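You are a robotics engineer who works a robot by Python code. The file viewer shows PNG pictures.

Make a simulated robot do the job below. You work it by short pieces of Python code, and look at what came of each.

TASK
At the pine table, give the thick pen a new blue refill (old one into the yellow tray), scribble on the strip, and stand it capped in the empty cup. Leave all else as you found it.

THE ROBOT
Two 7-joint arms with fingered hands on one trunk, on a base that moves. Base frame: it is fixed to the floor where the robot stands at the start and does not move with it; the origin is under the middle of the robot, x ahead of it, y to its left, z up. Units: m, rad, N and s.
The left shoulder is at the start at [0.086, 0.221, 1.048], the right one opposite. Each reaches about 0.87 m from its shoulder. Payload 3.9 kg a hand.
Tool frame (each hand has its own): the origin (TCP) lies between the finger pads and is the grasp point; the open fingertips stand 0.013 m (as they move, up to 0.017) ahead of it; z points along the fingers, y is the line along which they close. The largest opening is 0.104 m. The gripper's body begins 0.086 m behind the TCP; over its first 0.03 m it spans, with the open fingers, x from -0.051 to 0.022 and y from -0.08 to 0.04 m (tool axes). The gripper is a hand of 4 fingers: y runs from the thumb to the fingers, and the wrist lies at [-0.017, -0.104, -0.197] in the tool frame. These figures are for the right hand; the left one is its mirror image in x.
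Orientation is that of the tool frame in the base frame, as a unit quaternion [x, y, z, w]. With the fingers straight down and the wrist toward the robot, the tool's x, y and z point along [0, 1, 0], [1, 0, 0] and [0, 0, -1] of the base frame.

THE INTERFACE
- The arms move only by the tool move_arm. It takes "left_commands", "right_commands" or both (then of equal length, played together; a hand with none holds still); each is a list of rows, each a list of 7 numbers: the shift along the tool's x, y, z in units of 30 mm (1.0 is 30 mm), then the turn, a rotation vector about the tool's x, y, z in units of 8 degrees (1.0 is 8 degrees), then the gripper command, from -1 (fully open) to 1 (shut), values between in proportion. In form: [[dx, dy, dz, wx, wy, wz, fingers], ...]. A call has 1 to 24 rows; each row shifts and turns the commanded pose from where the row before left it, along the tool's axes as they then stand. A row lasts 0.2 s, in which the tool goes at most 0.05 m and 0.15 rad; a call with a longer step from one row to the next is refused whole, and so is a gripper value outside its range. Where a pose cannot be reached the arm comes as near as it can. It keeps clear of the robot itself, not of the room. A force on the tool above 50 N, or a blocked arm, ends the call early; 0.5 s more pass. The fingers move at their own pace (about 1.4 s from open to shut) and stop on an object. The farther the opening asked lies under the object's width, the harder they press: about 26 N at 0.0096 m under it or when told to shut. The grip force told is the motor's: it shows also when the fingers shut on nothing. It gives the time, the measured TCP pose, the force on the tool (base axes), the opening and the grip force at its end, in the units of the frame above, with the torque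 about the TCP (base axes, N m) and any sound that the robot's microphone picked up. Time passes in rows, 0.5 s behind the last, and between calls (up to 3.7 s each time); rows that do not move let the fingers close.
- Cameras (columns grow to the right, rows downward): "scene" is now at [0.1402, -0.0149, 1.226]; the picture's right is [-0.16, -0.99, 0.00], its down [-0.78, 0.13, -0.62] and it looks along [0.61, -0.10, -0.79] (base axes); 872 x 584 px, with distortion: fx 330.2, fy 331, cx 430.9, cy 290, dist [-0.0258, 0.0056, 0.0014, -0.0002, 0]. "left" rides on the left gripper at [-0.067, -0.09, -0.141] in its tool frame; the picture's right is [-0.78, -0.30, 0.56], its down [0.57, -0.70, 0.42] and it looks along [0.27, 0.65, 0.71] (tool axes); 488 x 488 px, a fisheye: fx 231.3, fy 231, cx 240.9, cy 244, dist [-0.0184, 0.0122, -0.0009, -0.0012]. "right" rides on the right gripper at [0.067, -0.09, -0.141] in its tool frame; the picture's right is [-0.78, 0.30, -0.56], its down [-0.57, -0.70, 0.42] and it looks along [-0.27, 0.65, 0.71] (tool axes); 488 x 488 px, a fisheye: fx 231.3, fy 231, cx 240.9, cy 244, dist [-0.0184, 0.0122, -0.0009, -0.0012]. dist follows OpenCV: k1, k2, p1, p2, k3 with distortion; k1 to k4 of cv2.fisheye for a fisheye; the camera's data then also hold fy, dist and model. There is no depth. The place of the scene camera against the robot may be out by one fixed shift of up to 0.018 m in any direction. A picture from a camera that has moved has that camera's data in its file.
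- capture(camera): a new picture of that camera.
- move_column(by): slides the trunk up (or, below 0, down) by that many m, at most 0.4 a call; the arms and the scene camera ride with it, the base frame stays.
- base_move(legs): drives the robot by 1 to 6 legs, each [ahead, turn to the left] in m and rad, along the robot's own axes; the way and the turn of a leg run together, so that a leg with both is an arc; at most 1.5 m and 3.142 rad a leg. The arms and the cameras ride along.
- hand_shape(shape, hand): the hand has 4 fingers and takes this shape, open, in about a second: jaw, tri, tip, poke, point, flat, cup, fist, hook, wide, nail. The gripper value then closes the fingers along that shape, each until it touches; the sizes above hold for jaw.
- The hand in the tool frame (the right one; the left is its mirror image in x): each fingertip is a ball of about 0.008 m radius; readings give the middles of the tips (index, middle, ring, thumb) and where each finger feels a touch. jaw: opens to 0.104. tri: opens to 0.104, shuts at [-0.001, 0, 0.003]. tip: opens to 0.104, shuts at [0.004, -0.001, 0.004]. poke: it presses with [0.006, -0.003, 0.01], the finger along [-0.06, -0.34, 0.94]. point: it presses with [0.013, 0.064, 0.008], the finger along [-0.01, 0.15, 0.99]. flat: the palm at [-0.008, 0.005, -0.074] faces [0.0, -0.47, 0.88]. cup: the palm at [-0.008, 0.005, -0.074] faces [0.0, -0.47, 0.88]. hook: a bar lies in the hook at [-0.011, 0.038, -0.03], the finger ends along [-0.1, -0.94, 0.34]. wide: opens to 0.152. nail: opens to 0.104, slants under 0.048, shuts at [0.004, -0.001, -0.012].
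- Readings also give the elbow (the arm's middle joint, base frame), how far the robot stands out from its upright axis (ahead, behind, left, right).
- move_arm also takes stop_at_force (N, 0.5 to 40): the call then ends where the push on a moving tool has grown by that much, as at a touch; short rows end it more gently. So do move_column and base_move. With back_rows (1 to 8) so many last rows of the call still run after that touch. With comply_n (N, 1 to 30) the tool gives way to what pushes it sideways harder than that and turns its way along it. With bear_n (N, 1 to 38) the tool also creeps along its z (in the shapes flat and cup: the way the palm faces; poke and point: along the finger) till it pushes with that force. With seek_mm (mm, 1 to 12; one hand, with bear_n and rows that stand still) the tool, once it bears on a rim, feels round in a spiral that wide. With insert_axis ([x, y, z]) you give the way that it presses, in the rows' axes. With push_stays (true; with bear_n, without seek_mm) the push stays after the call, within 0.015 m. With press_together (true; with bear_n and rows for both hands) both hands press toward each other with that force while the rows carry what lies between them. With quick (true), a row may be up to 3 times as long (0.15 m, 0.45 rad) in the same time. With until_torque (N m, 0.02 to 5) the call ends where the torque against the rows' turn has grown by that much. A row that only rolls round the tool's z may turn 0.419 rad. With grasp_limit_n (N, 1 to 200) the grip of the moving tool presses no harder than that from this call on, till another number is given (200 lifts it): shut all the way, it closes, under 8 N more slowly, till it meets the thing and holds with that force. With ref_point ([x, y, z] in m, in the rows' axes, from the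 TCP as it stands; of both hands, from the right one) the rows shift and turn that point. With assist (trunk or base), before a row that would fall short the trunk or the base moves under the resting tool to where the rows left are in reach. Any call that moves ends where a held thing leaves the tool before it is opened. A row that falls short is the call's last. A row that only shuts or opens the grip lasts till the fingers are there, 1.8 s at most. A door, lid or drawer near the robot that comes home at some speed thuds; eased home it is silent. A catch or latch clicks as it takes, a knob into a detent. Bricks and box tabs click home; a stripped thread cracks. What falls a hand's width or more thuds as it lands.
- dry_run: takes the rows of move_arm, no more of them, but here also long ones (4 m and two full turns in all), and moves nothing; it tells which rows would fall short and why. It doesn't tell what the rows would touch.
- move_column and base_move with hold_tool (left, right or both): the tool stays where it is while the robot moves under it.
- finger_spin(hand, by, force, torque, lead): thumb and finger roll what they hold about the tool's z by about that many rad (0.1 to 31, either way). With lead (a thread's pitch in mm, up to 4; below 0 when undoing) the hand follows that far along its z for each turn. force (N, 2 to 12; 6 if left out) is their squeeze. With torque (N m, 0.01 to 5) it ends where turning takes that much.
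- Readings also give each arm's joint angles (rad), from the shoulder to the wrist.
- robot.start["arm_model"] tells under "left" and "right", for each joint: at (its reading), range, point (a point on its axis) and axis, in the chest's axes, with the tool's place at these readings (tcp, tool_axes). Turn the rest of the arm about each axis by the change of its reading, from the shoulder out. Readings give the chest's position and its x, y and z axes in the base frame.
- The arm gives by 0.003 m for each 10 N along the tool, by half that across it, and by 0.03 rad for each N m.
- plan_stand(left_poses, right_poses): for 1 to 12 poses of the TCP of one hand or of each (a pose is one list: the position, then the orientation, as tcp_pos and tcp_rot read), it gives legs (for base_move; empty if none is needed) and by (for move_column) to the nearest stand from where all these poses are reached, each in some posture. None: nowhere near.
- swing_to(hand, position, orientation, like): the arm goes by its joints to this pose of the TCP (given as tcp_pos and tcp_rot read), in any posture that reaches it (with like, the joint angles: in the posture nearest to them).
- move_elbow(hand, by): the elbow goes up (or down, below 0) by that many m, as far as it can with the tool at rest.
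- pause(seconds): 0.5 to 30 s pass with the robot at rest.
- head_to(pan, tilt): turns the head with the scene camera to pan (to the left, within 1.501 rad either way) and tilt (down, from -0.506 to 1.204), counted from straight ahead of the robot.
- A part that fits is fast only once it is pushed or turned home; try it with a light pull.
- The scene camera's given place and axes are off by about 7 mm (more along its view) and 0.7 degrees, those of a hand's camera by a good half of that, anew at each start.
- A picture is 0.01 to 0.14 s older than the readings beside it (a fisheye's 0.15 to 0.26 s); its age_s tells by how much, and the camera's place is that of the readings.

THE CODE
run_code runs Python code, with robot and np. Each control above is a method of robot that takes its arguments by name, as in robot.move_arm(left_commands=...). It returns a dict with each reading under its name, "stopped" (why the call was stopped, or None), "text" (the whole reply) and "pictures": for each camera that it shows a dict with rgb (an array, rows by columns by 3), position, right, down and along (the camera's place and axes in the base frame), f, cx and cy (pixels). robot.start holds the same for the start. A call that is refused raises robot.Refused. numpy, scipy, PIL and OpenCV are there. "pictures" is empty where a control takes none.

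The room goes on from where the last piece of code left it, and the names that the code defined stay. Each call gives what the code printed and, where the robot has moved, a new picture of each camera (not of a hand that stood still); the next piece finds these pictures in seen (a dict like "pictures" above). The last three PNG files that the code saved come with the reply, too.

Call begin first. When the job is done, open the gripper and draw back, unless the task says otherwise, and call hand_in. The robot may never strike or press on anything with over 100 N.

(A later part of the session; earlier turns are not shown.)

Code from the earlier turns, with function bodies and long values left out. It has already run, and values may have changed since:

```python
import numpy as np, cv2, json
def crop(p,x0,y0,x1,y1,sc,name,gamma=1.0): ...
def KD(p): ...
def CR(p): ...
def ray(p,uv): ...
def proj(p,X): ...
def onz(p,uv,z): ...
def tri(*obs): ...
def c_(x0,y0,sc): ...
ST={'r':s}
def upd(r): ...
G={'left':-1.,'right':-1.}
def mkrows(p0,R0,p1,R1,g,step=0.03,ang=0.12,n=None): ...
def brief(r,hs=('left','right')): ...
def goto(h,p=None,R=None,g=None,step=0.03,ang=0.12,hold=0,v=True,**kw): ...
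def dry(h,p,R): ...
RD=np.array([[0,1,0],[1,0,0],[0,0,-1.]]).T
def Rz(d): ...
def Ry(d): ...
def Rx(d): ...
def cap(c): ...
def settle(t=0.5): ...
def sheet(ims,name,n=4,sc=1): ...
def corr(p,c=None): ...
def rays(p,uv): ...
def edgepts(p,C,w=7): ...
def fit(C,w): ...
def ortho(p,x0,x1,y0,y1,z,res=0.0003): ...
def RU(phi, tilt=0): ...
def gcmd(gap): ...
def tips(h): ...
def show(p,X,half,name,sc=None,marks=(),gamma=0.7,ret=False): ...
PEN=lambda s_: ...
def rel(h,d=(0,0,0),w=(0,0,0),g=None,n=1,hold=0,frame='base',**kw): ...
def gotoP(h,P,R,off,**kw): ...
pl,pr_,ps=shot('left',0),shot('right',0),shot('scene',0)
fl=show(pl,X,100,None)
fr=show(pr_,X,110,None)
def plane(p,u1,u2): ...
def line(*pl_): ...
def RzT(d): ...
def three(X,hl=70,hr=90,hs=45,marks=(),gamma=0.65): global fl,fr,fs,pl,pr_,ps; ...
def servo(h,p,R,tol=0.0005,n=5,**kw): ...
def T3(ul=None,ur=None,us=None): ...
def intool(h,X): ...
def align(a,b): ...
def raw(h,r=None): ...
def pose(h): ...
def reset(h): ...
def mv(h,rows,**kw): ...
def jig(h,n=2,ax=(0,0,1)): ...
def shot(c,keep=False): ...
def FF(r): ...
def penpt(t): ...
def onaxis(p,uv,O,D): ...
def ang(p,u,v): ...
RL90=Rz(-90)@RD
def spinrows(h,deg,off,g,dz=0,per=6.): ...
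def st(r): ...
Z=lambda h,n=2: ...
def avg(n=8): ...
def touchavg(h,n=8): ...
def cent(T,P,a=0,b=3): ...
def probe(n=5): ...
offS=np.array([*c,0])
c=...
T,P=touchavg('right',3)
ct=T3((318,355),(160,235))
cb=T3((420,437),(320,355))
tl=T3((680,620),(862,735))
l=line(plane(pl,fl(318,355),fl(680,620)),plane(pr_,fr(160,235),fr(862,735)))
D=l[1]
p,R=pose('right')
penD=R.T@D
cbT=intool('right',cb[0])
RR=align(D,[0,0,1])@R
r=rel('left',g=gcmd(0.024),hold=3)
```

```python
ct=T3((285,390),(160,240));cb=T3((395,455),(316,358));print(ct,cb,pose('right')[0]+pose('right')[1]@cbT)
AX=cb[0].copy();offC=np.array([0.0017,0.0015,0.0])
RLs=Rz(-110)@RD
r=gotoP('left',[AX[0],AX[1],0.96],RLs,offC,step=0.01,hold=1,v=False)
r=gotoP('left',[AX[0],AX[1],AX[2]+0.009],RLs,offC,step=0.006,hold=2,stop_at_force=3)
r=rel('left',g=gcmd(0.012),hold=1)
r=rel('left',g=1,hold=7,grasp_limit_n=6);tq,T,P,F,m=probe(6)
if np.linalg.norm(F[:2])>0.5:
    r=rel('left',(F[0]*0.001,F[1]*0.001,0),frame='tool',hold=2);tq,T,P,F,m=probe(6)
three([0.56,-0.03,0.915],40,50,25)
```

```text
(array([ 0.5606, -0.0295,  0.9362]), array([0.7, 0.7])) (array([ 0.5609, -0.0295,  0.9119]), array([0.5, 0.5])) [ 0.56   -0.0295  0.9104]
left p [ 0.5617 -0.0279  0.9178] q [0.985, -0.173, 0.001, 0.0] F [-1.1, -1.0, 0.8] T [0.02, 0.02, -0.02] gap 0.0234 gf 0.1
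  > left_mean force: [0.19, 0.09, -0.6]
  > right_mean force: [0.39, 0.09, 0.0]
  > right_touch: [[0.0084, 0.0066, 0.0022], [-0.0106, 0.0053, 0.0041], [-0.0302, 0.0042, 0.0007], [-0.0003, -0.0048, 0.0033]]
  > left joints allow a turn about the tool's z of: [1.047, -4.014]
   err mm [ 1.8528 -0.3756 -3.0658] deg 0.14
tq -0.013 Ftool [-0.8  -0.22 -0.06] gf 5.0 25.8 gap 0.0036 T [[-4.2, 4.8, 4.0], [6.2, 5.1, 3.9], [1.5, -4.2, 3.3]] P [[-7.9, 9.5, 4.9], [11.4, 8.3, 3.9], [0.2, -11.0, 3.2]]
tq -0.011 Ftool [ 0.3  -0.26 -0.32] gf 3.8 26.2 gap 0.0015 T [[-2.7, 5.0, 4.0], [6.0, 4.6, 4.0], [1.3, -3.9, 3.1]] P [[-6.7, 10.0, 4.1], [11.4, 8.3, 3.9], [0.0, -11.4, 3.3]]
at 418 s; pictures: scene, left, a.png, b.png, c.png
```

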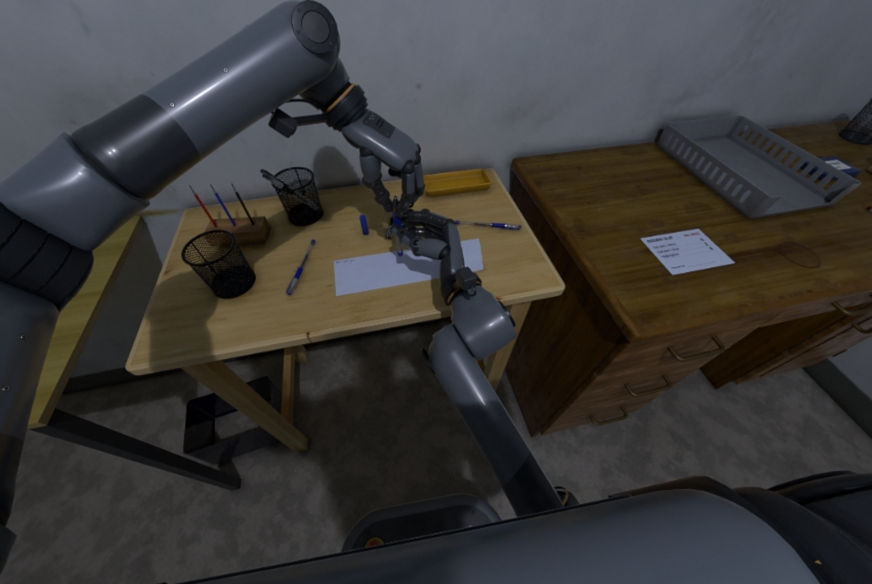

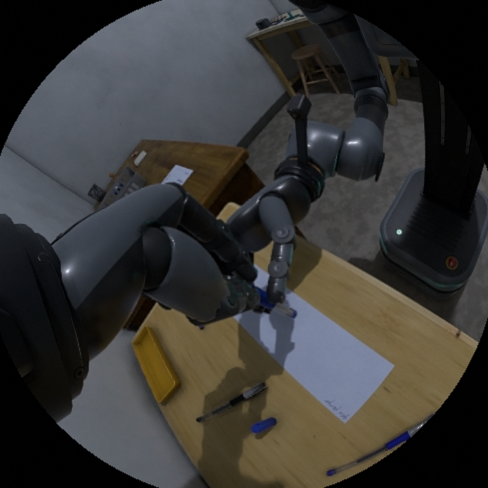

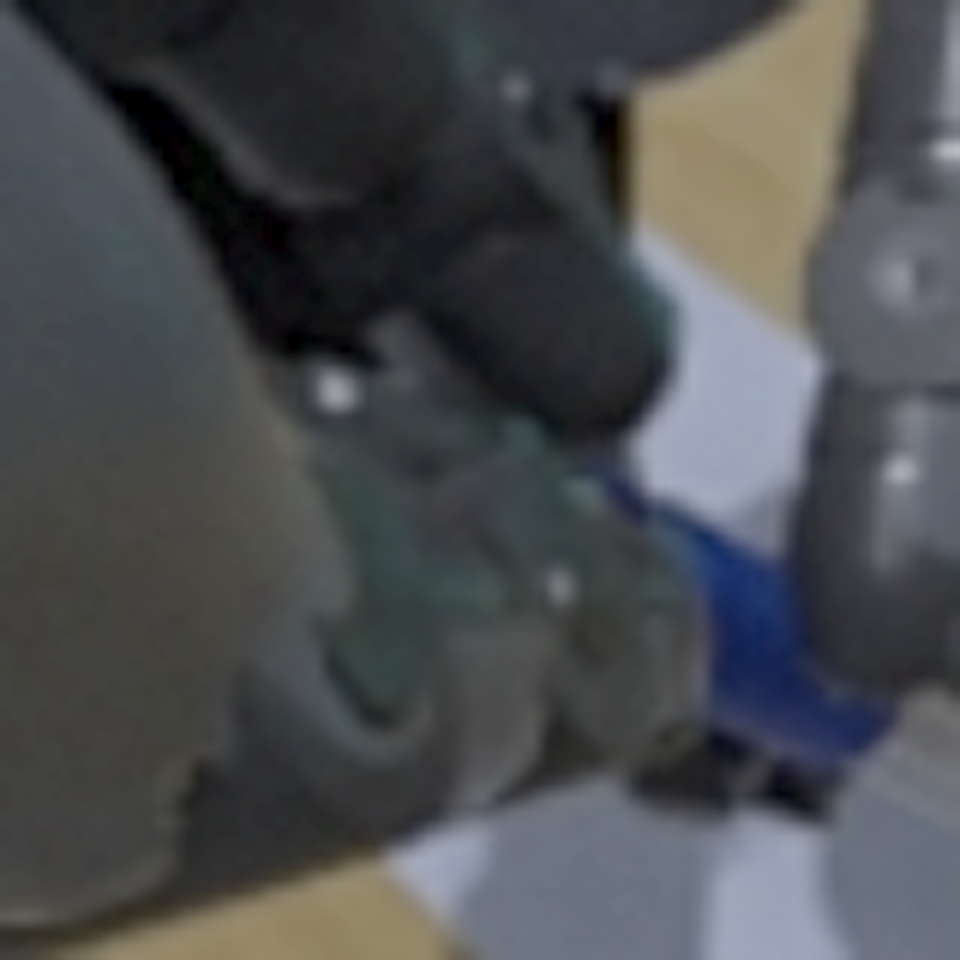

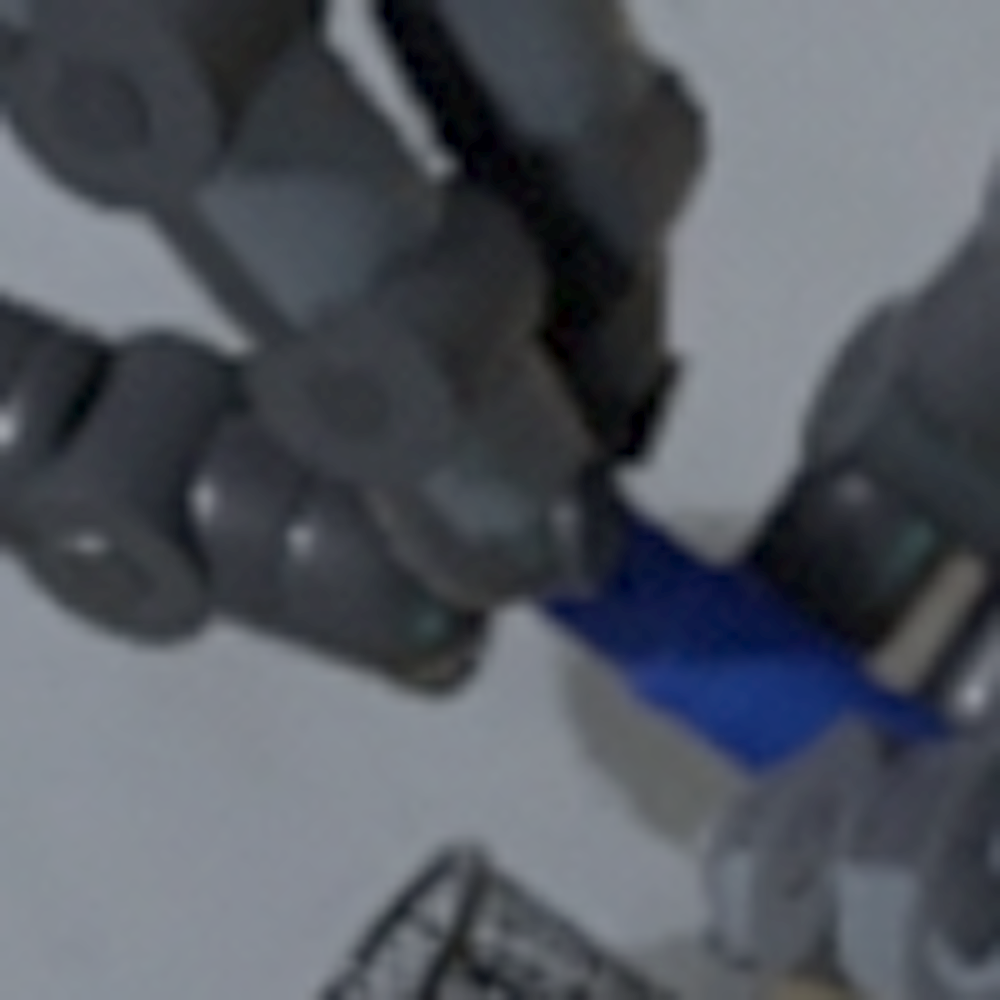

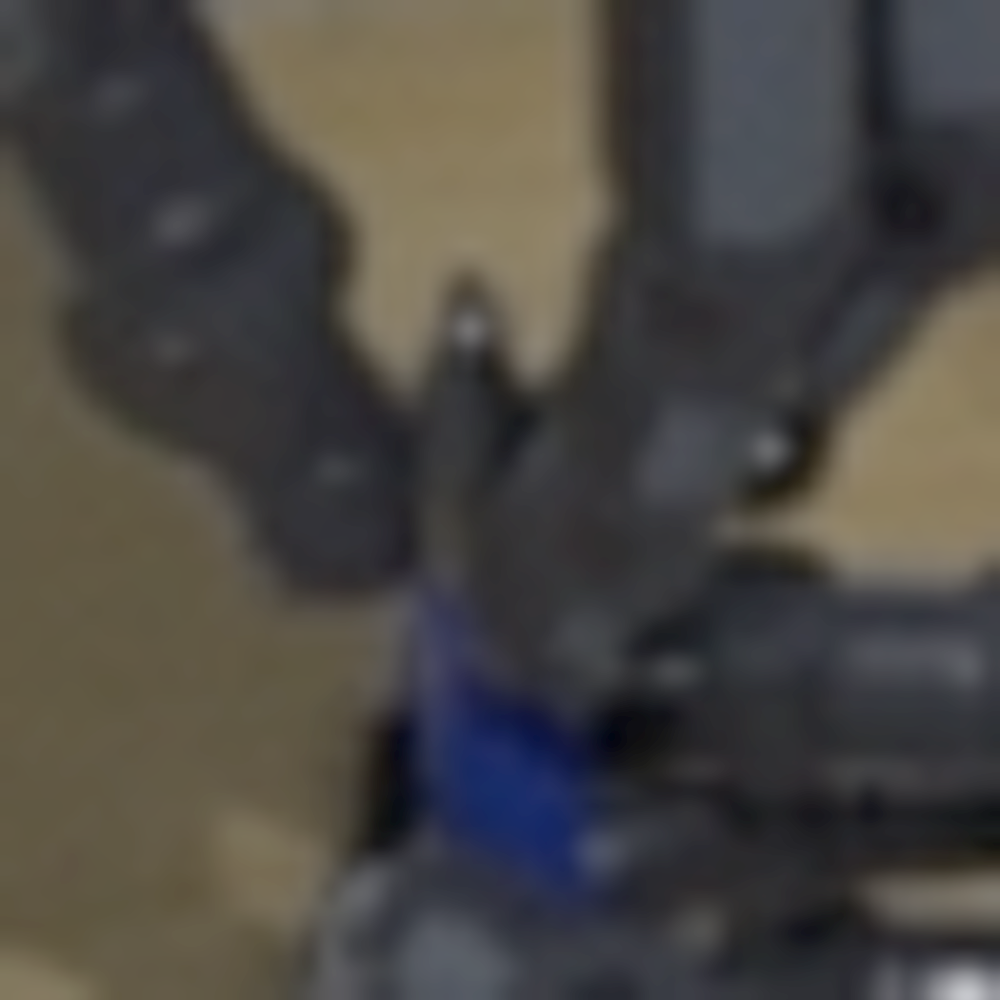

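```python
r=rel('left',g=gcmd(0.016),hold=2)
r=gotoP('left',[AX[0],AX[1],AX[2]+0.0125],Rz(-80)@RD,offC,step=0.003,ang=0.08,hold=2);jig('left',2);print(pose('left')[0],ST['r']['left_fingertips'])
three([0.56,-0.03,0.915],40,40,25,marks=list(tips('left')))
```

```text
left p [ 0.5585 -0.0272  0.9259] q [0.996, 0.087, -0.002, -0.002] F [0.4, -0.3, 0.2] T [0.01, 0.04, 0.0] gap 0.0135 gf 0.1
  > left_mean force: [0.43, -0.08, -0.35]
  > right_mean force: [0.26, 0.01, -0.13]
  > right_touch: [[0.0087, 0.0071, 0.003], [-0.0106, 0.0059, 0.0044], [-0.0294, 0.0037, 0.0019], [-0.0016, -0.0057, 0.0029]]
  > left joints allow a turn about the tool's z of: [1.571, -3.491]
   err mm [-0.27    0.6157  0.8334] deg 0.18
[ 0.5581 -0.0274  0.9251] [[-0.0082, 0.0146, 0.0039], [0.0108, 0.0157, 0.0038], [0.0304, -0.0073, -0.0541], [0.0003, -0.0169, 0.0031]]
at 424 s; pictures: scene, left, a.png, b.png, c.png
```

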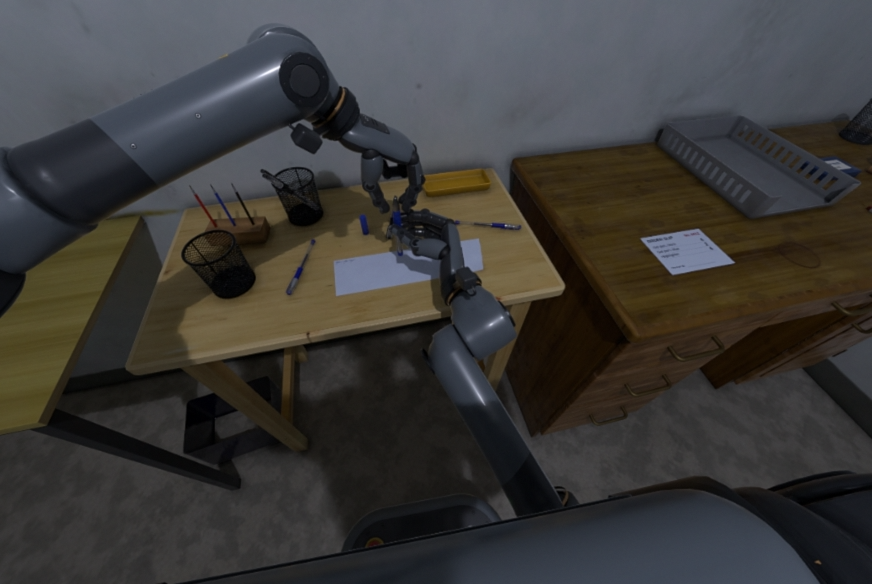

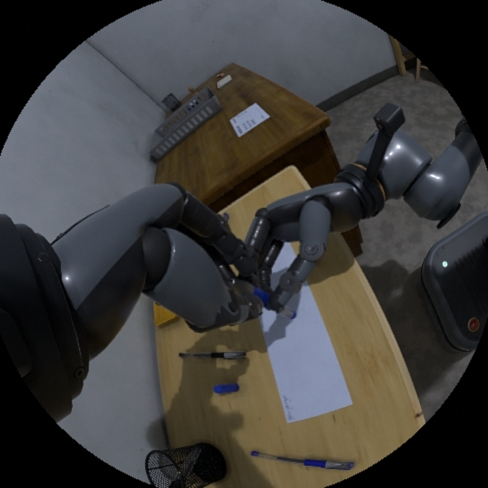

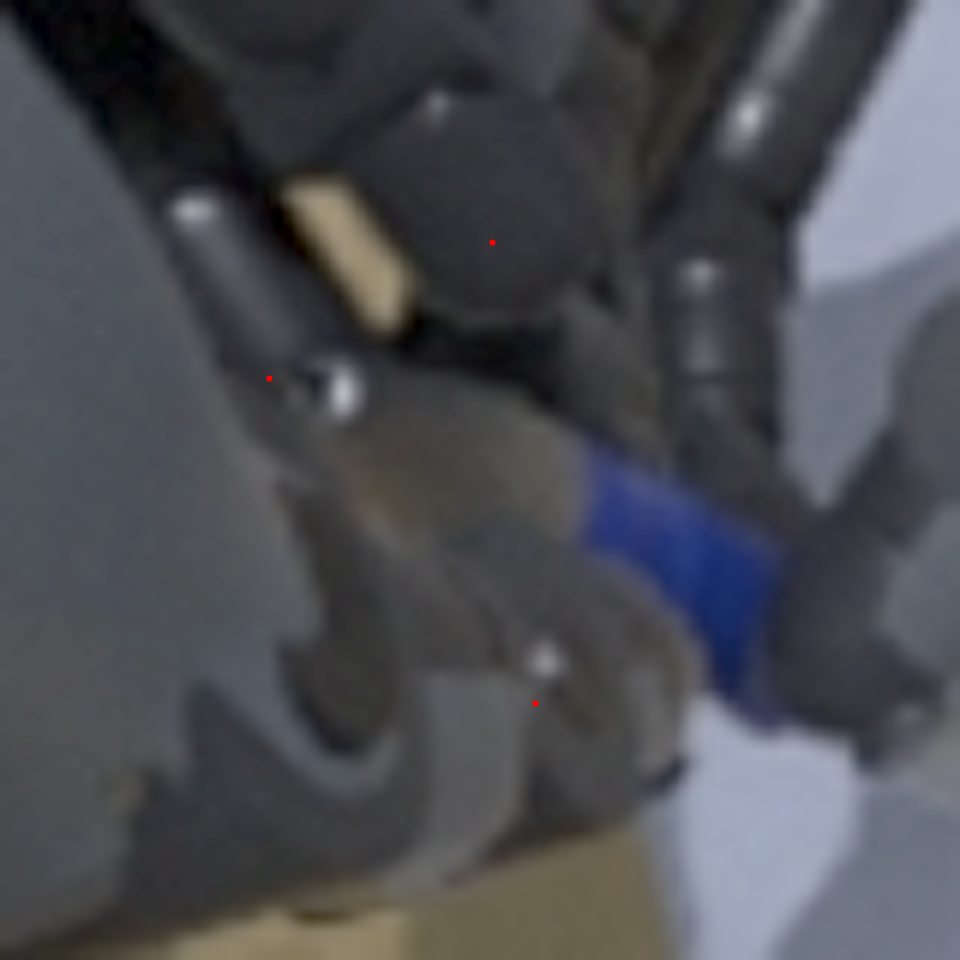

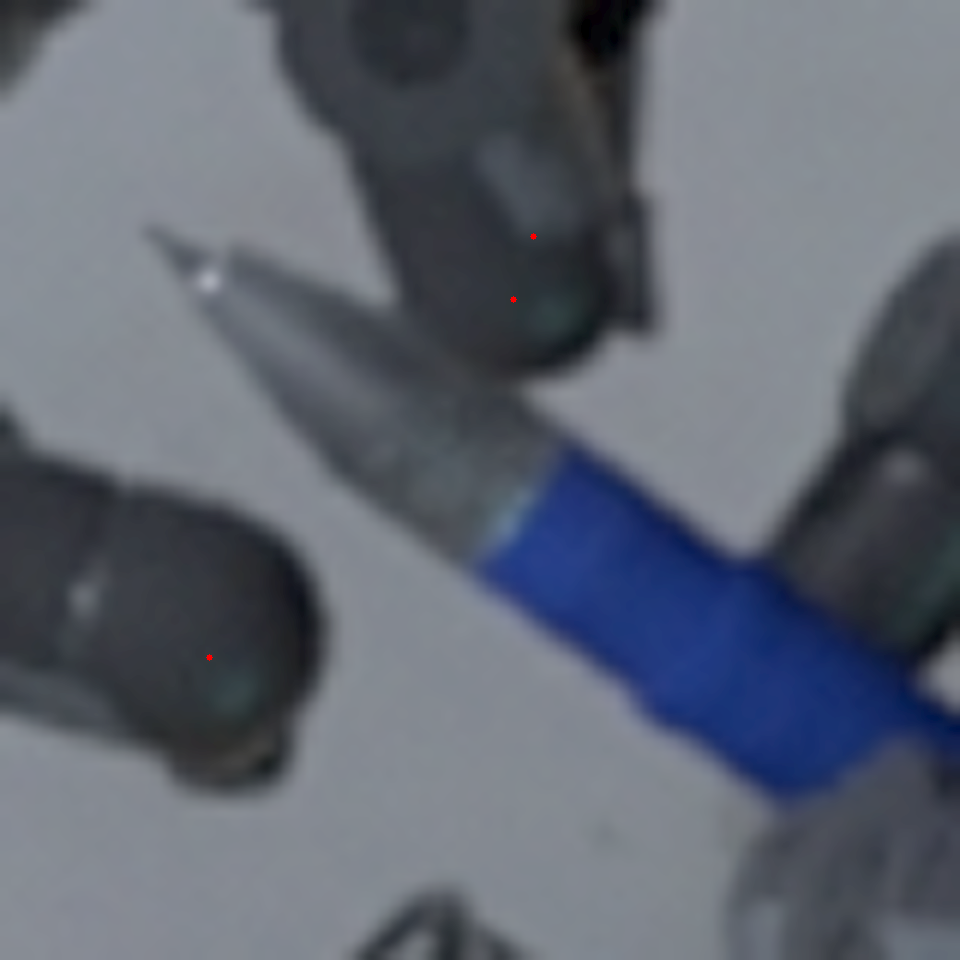

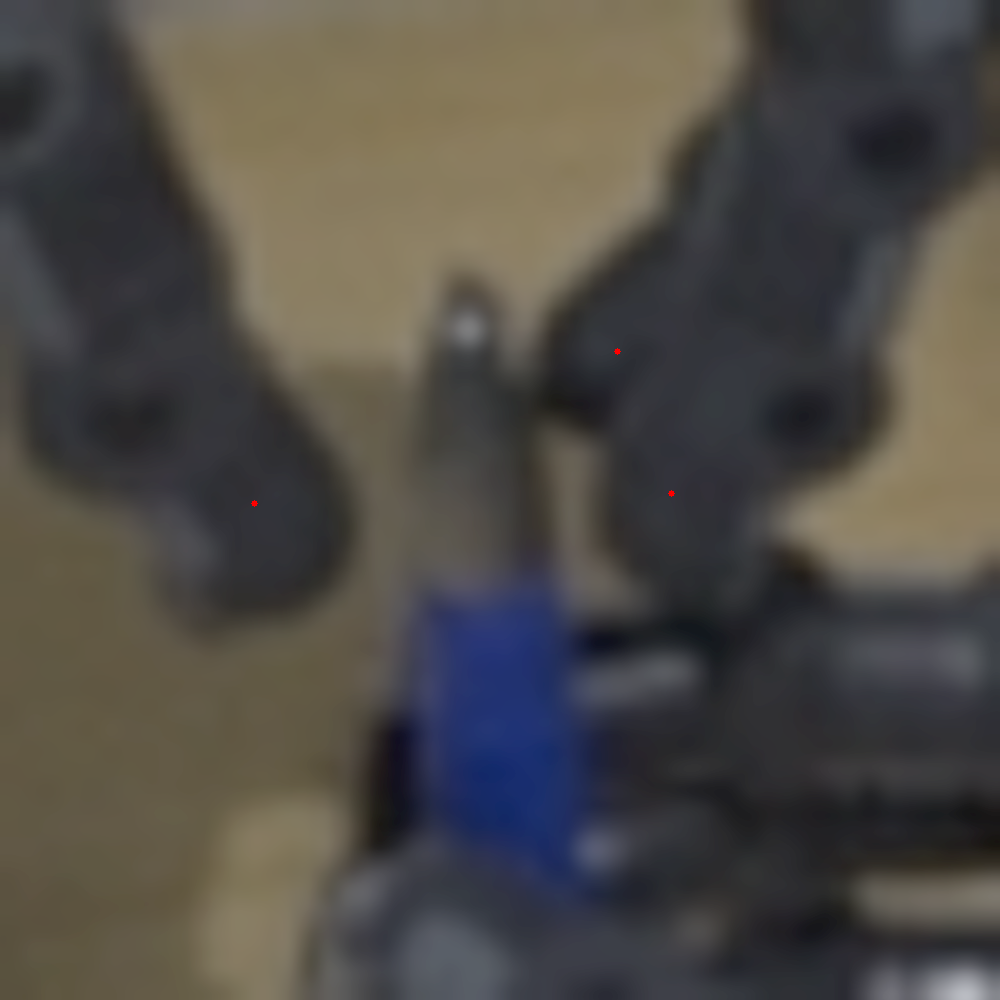

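```python
r=rel('left',(0,0,-0.0015),hold=1)
r=rel('left',g=1,hold=7,grasp_limit_n=6);tq,T,P,F,m=probe(4)
r=rel('left',hold=4,grasp_limit_n=13);tq,T,P,F,m=probe(4)
# desired force on the hand: about -1.2 N along tool x
d=(F[:2]-np.array([-1.2,0.3]))*0.001
r=rel('left',(d[0],d[1],0),frame='tool',hold=2);tq,T,P,F,m=probe(5)
offS=np.array([0.0017-0.001,0.0017,0])
for i in range(4):
    r=mv('left',spinrows('left',-7,offS,1,per=2.4)+Z('left'))
    if 'heard' in r['text'] or r['stopped']: st(r)
    tq,T,P,F,m=probe(6)
    if m[0]==0 or np.linalg.norm(F[:2])>3: break
```

```text
tq 0.012 Ftool [-0.25 -0.32  0.4 ] gf 4.6 26.0 gap 0.0025 T [[-1.9, 5.0, 3.9], [8.1, 6.2, 4.1], [3.0, -3.2, 3.0]] P [[-6.8, 8.0, 3.5], [11.0, 11.2, 3.7], [0.5, -10.4, 3.1]]
tq -0.004 Ftool [-0.65 -0.38  0.63] gf 9.4 26.1 gap 0.0036 T [[-2.4, 4.8, 3.2], [7.2, 6.8, 3.2], [2.2, -2.9, 2.2]] P [[-6.9, 7.4, 3.2], [11.4, 10.5, 3.6], [0.3, -8.1, 2.1]]
tq -0.01 Ftool [-0.78 -0.85  0.64] gf 13.4 26.5 gap 0.0019 T [[-1.7, 3.6, 2.3], [7.2, 7.2, 3.8], [2.8, -2.4, 3.1]] P [[-7.0, 5.7, 3.2], [11.4, 10.8, 3.9], [0.3, -7.0, 2.3]]
tq -0.005 Ftool [-0.82 -0.58  0.23] gf 13.2 25.9 gap 0.0016 T [[-1.6, 4.1, 5.4], [6.9, 8.9, 4.1], [2.3, -1.0, 2.1]] P [[-7.0, 3.6, 1.3], [11.4, 10.8, 3.9], [0.5, -6.4, 2.1]]
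tq 0.007 Ftool [-1.46 -1.09  0.74] gf 13.0 25.6 gap 0.0029 T [[-1.9, 4.7, 8.9], [7.0, 9.0, 4.1], [1.8, -0.4, 1.9]] P [[-6.6, 2.8, 2.0], [10.9, 11.4, 3.9], [1.6, -6.1, 1.6]]
tq 0.008 Ftool [-1.31 -0.68  0.86] gf 12.8 26.0 gap 0.0027 T [[-1.8, 4.2, 9.6], [7.0, 8.7, 4.7], [1.8, -0.1, 2.0]] P [[-6.4, 2.8, 2.4], [10.4, 12.0, 3.9], [1.1, -6.1, 1.3]]
tq 0.008 Ftool [-1.24 -0.07  0.61] gf 12.9 26.2 gap 0.0029 T [[-1.9, 4.8, 9.4], [6.8, 8.8, 5.5], [2.0, -0.8, 2.1]] P [[-6.4, 2.8, 2.4], [10.4, 12.0, 3.9], [1.1, -6.1, 1.3]]
at 452 s; pictures: scene, left
```

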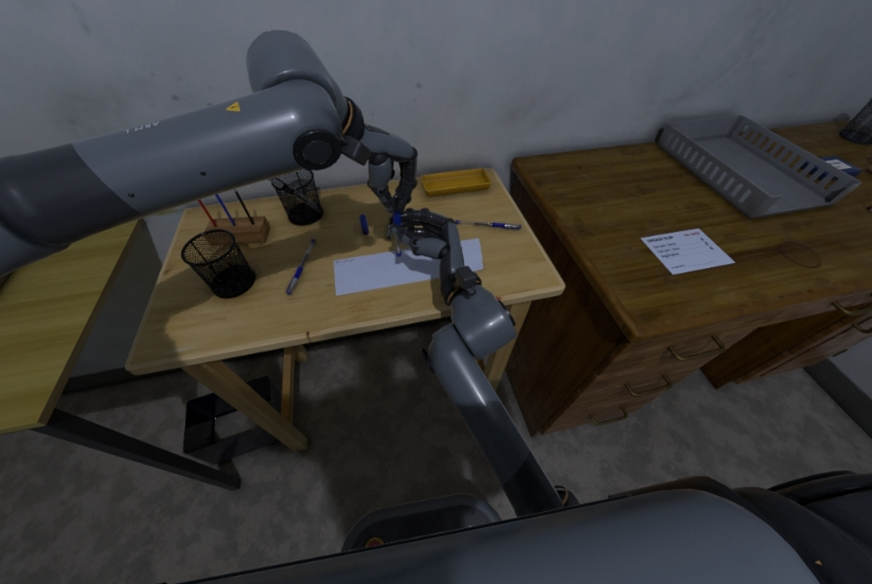

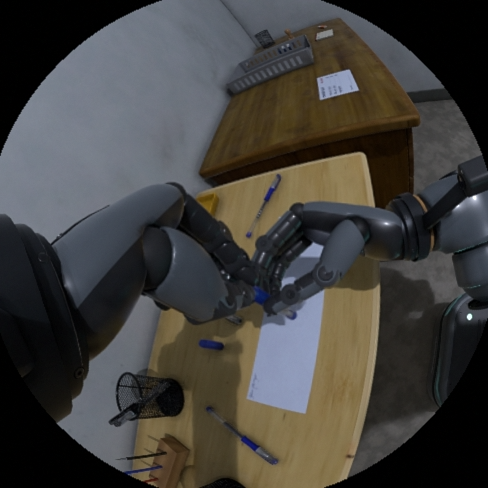

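```python
def psi(): 
    R=pose('left')[1];return float(np.degrees(np.arctan2(R[1,1],R[0,1])))
offC=np.array([0.002,0.0015,0.0])
def quick(n=2):
    F=[];tq=[]
    for i in range(n):
        r=settle();F.append((np.array(r['left_mean force'])-np.array(r['right_mean force']))/2);tq.append((r['right_torque'][2]-r['left_torque'][2])/2)
    t=r.get('left_touch') or [None]*4
    return np.mean(F,0),np.mean(tq),sum(x is not None for x in t)
def stroke(z,p0,p1,f=5,dz=0,ax=None,release=True):
    global AX
    r=gotoP('left',[AX[0],AX[1],z],Rz(p0)@RD,offC,step=0.003,ang=0.14,hold=1,g=gcmd(0.017),v=False) if abs(psi()-p0)<3 else None
    if r is None:
        mv('left',spinrows('left',psi()-p0,offC,gcmd(0.017),per=8));gotoP('left',[AX[0],AX[1],z],Rz(p0)@RD,offC,step=0.003,hold=1,v=False)
    rel('left',g=1,hold=6,grasp_limit_n=f);F,tq,n=quick();print('grip',F.round(2),round(tq,3),n,ST['r']['left_finger_gap'])
    if n<3: print('bad grip',ST['r'].get('left_touch'));return False
    k=3
    for i in range(k):
        d=np.array([F[0],F[1],0])*0.0007*(np.linalg.norm(F[:2])>0.5)
        if d.any(): rel('left',d)
        r=mv('left',spinrows('left',-(p1-p0)/k,offC,1,dz=-dz/k,per=6)+Z('left',1))
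        if 'heard' in r['text'] or r['stopped']: st(r)
        F,tq,n=quick();print('  psi',round(psi()),F.round(2),round(tq,3),n,ST['r']['left_finger_gap'])
        if n<2 or r['stopped'] or np.linalg.norm(F[:2])>2.5: return False
    if release: mv('left',[[0,0,0,0,0,0,gcmd(g)] for g in (0.007,0.012,0.017,0.017)])
    return True
r=mv('left',[[0,0,0,0,0,0,gcmd(g)] for g in (0.007,0.012,0.017,0.017)])
ZG=0.9236
ok=stroke(ZG,-110,10,dz=0.0003)
if ok: ok=stroke(ZG+0.0003,-110,10,dz=0.0003)
if ok:
    mv('left',spinrows('left',90,offC,gcmd(0.017),per=8)+Z('left'))
three([0.56,-0.03,0.915],40,40,25)
```

```text
grip [-0.18  0.55  0.08] -0.005 3 0.004
  psi -70 [-0.1   0.56  0.17] 0.02 3 0.0053
  psi -30 [-0.36 -0.52 -0.16] 0.018 3 0.0055
  psi 10 [-0.95  0.04  0.28] 0.01 3 0.003
grip [-0.15 -1.15  0.08] 0.017 3 0.0045
  psi -70 [ 0.4  -1.3  -0.07] 0.005 3 0.0048
  psi -30 [ 0.6 -1.5 -0.2] 0.015 3 0.0049
  psi 10 [ 0.43 -0.26 -0.02] 0.003 3 0.0053
at 493 s; pictures: scene, left, a.png, b.png, c.png
```

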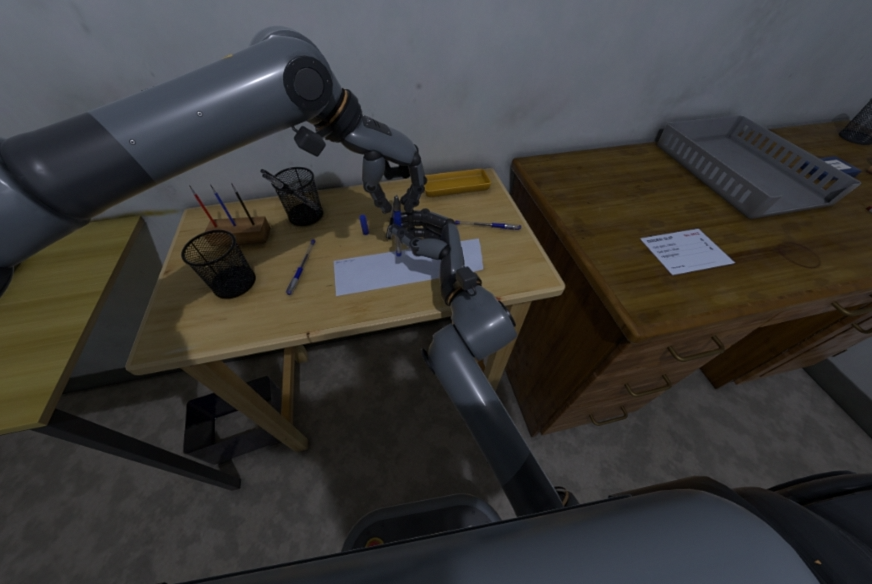

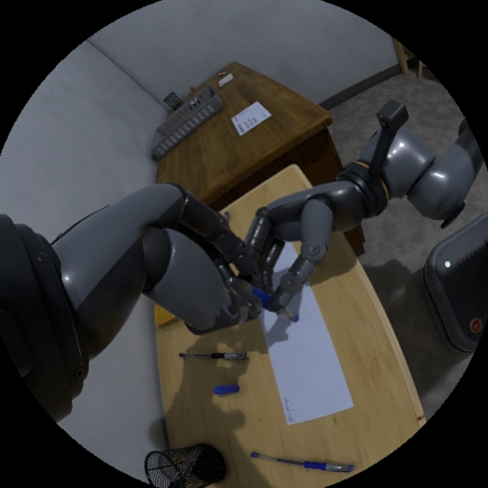

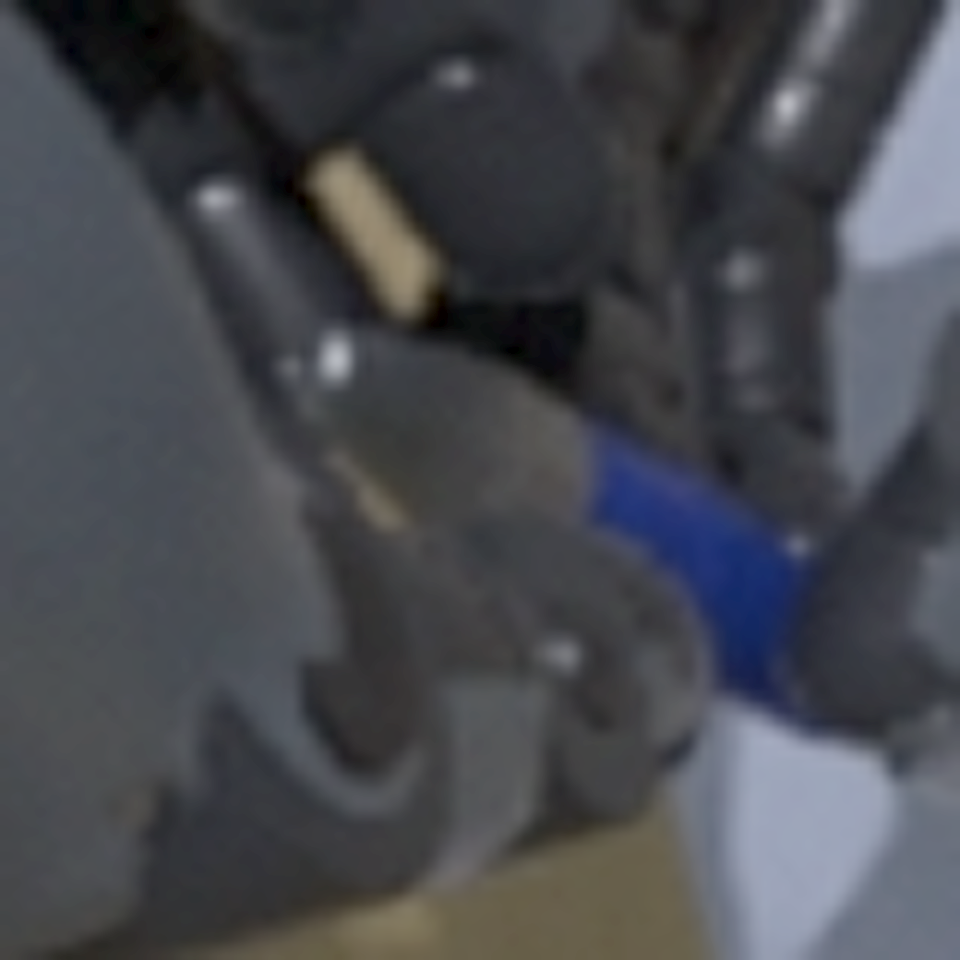

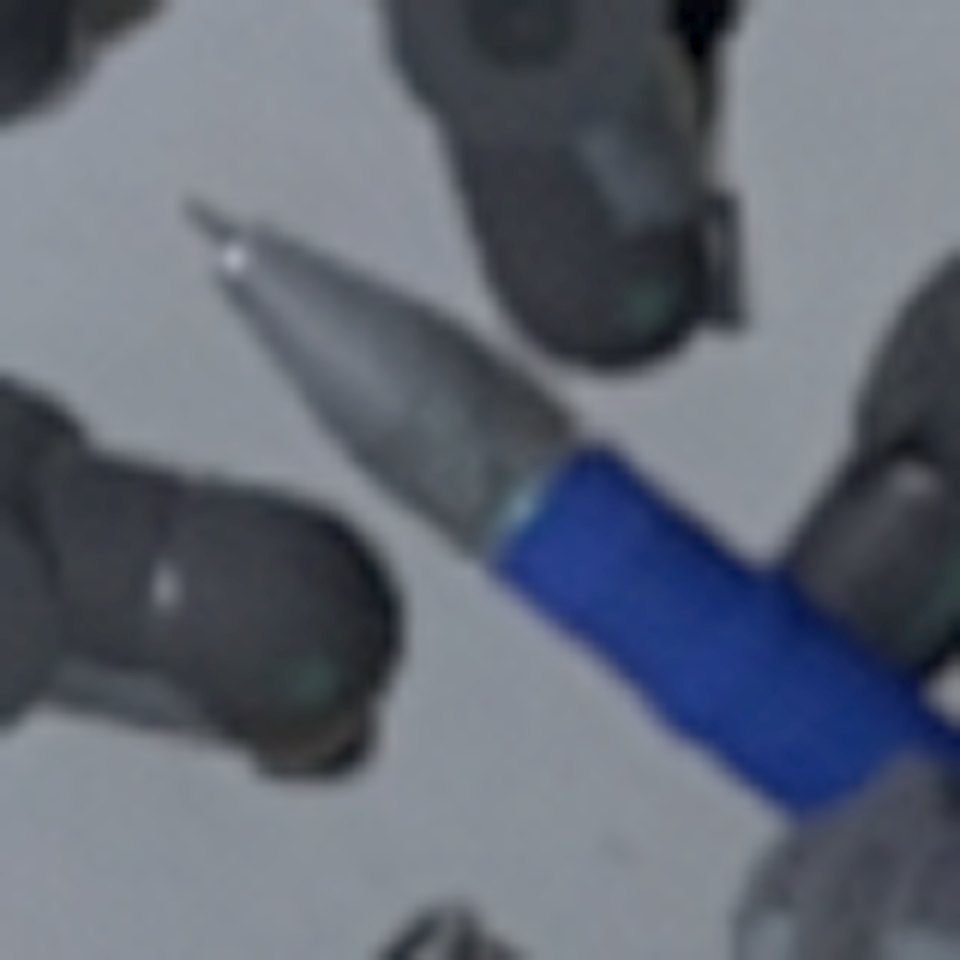

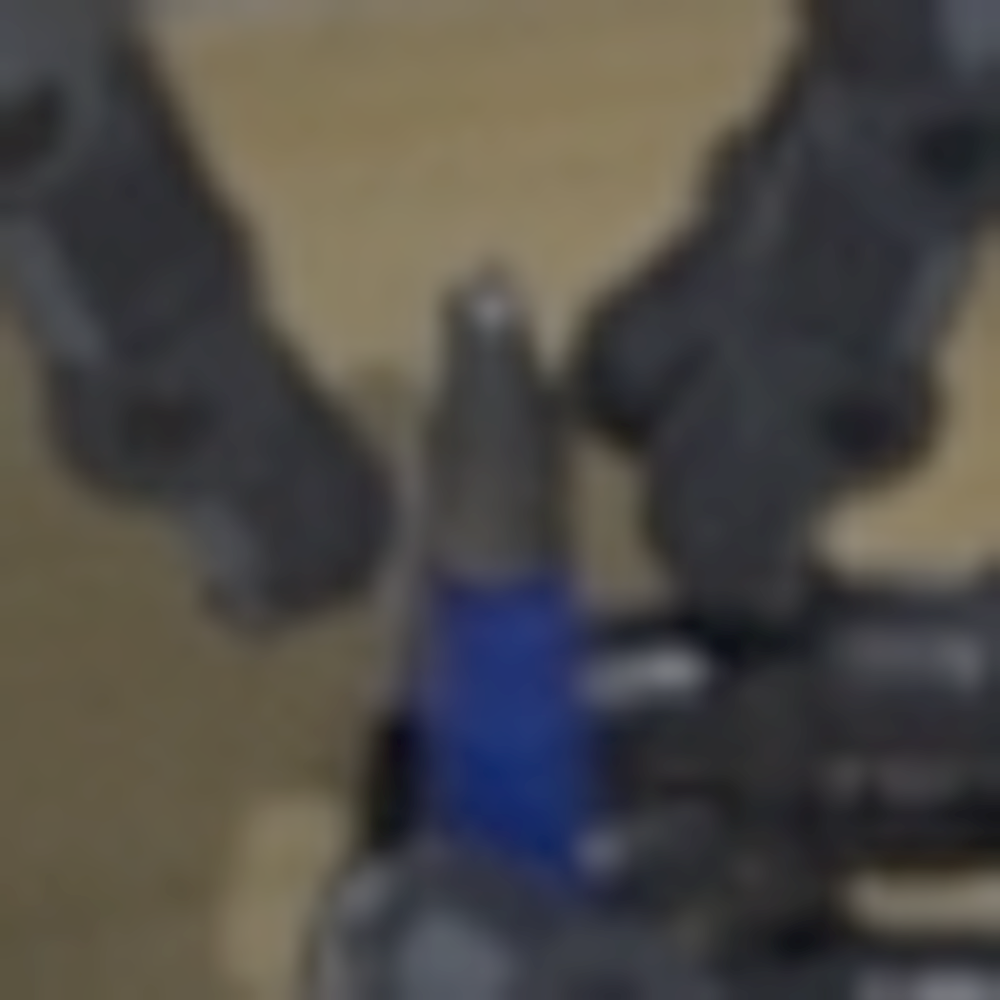

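```python
def pulltest(d=0.0025):
    F0,_,_=quick(2);rel('left',(0,0,d),n=2,hold=1);F1,_,n=quick(2);df=F1[2]-F0[2];print('   pull dF',round(df,2),F1.round(2),n,[l for l in ST['r']['text'].split('\n') if 'heard' in l])
    return df,F1
def openL(): mv('left',[[0,0,0,0,0,0,gcmd(g)] for g in (0.007,0.012,0.017,0.017)])
ZG=0.9255;NS=2;free=False
AX[:2]+=np.array([0.0,0.0003])
for k in range(3):
    ok=stroke(ZG,-110,10,dz=0.00035,release=False);NS+=1;ZG+=0.00035
    if not ok: break
    df,F1=pulltest()
    if df>-0.7: free=True;break
    rel('left',(0,0,-0.0025),n=2);openL()
print(NS,free,ok)
if ok and not free: mv('left',spinrows('left',90,offC,gcmd(0.017),per=8)+Z('left'))
three([0.56,-0.03,0.915],40,40,25)
```

```text
grip [ 0.03  0.41 -0.26] 0.003 3 0.0018
  psi -70 [-0.12  0.45 -0.02] 0.02 3 0.0023
  psi -30 [-0.43  0.21 -0.01] 0.005 3 0.0023
  psi 10 [-0.52 -0.16  0.06] 0.008 3 0.0023
   pull dF -1.32 [-0.6  -0.4  -1.16] 3 []
grip [ 0.2  -0.5  -0.06] -0.018 3 0.0027
  psi -70 [-1.04 -0.08 -0.05] 0.012 3 0.0025
  psi -30 [-0.29 -0.27  0.11] 0.017 3 0.0029
  psi 10 [-0.96 -0.44  0.17] 0.003 3 0.0019
   pull dF -1.9 [-1.04 -0.49 -1.56] 3 []
grip [ 0.04 -1.04 -0.  ] 0.008 3 0.0064
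  psi -70 [-0.49 -0.14  0.21] 0.012 3 0.0033
  psi -30 [-0.52  0.01  0.72] 0.025 3 0.0029
  psi 10 [-0.47  0.22  0.6 ] 0.012 3 0.0029
   pull dF -1.14 [-0.76  0.21 -0.65] 3 []
5 False True
at 560 s; pictures: scene, left, a.png, b.png, c.png
```

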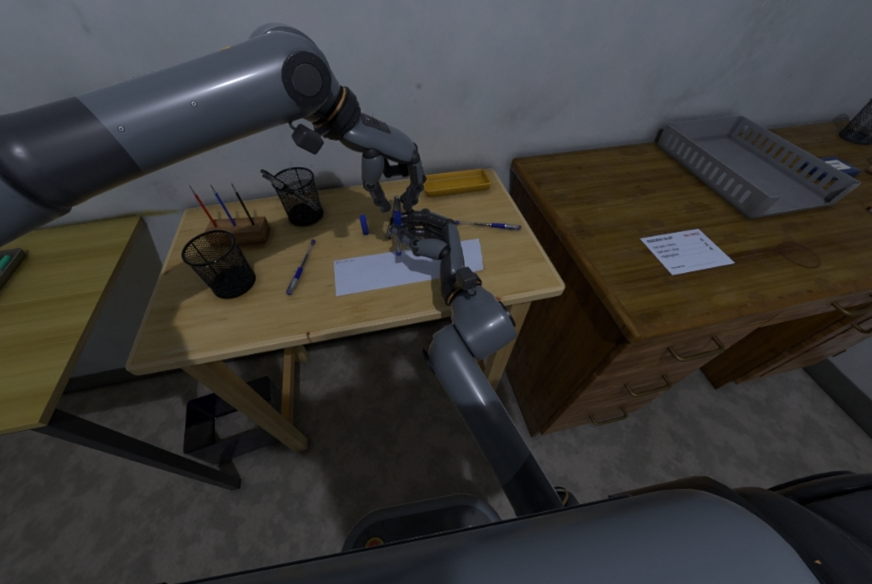

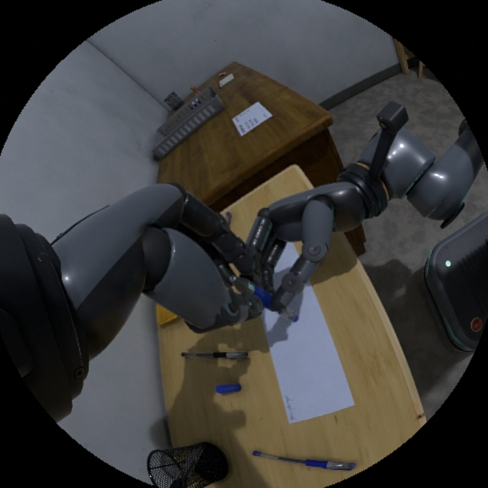

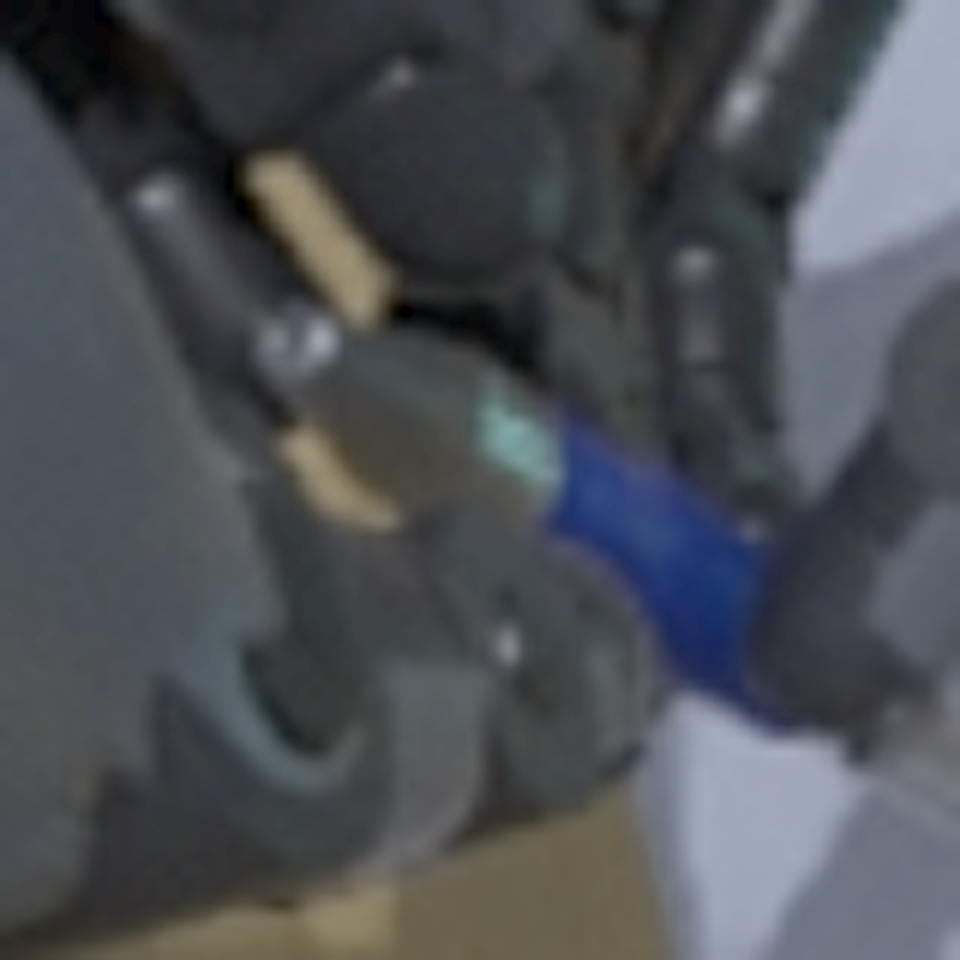

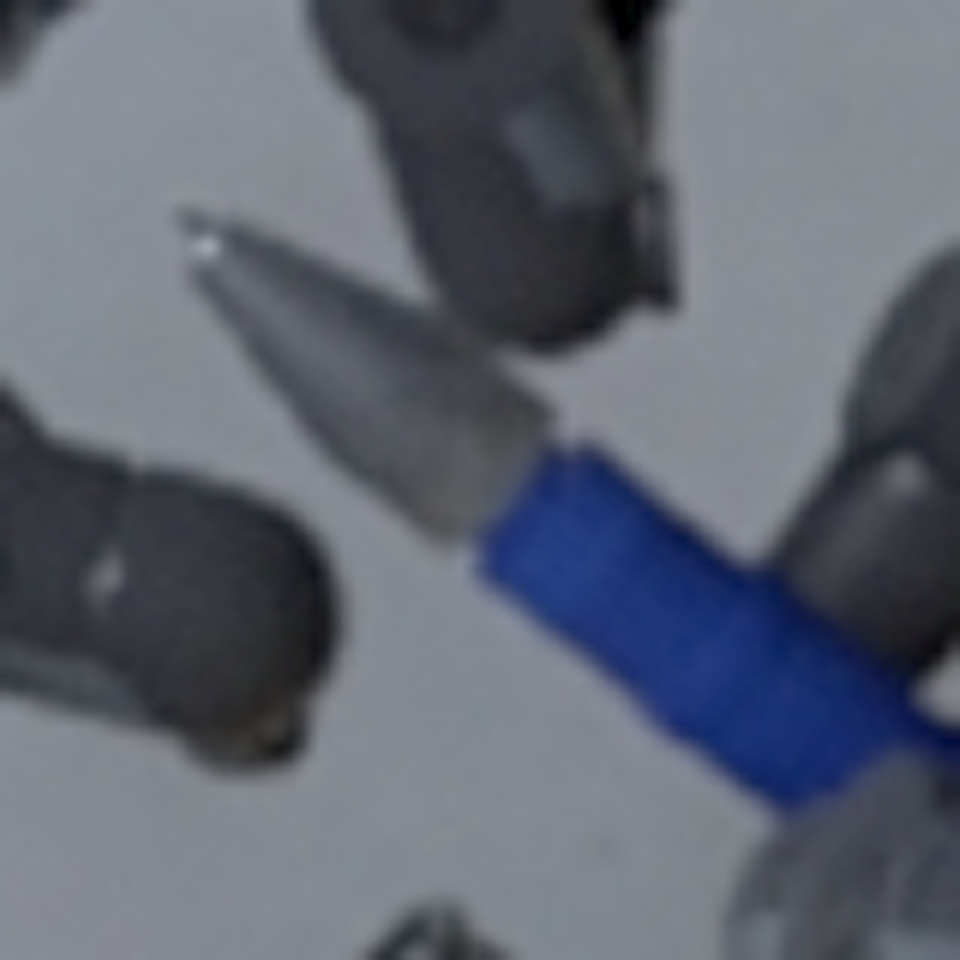

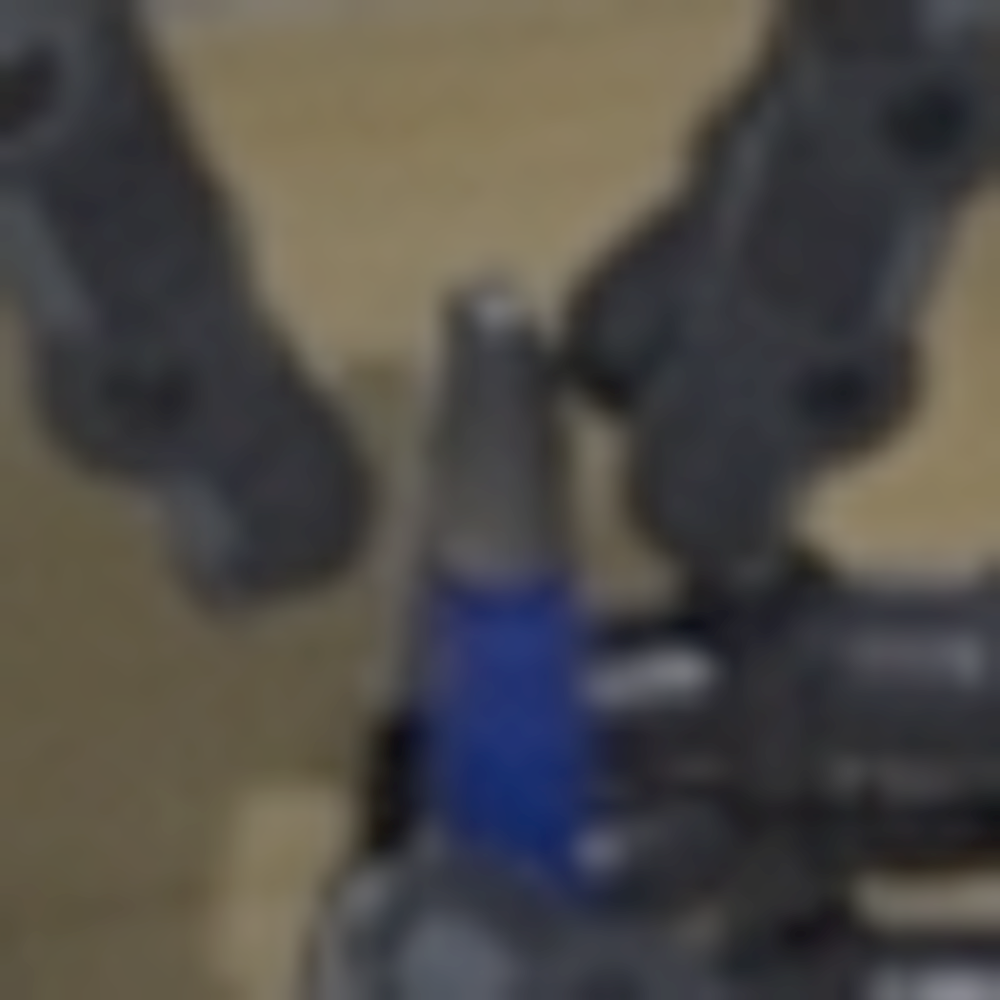

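```python
ZG=0.9268
for k in range(4):
    ok=stroke(ZG,-110,10,dz=0.00042,release=False);NS+=1;ZG+=0.00042
    if not ok: break
    df,F1=pulltest()
    if df>-0.6: free=True;break
    rel('left',(0,0,-0.0025),n=2);openL()
print(NS,free,ok)
if ok and not free: mv('left',spinrows('left',90,offC,gcmd(0.017),per=8)+Z('left'))
three([0.56,-0.03,0.915],40,40,25)
```

```text
grip [-0.06  0.06 -0.32] -0.005 3 0.0028
  psi -70 [-0.53  0.18  0.01] 0.028 3 0.0036
  psi -30 [-0.87  0.38  0.05] 0.012 3 0.004
  psi 10 [-0.19 -0.52  0.45] 0.02 3 0.0021
   pull dF -1.61 [-0.36 -0.59 -1.26] 3 []
grip [-0.54 -0.55 -0.1 ] -0.005 3 0.0003
  psi -70 [-0.5  -0.41  0.03] 0.025 3 0.001
  psi -30 [-0.53 -0.74  0.19] -0.02 3 0.0
  psi 10 [ 0.08 -1.68  0.18] 0.008 3 0.0
   pull dF -1.49 [ 0.05 -1.67 -1.29] 3 []
grip [-0.08 -0.79  0.23] 0.02 3 0.002
  psi -70 [-0.3  -0.14  0.18] 0.025 3 0.0016
  psi -30 [-0.31 -0.76  0.3 ] 0.002 3 0.0023
  psi 10 [-0.29 -0.44  0.31] 0.008 3 0.0009
   pull dF -1.5 [-0.26 -0.62 -1.15] 3 []
grip [-0.48 -0.46  0.57] -0.01 3 0.0003
  psi -70 [-1.3   0.12  0.64] 0.022 3 0.0
  psi -30 [-0.54 -0.26  0.79] 0.017 3 0.0008
  psi 10 [ 0.03 -1.3   1.06] -0.022 3 0.0
   pull dF -1.38 [-0.54 -0.77 -0.05] 3 []
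9 False True
at 651 s; pictures: scene, a.png, b.png, c.png
```

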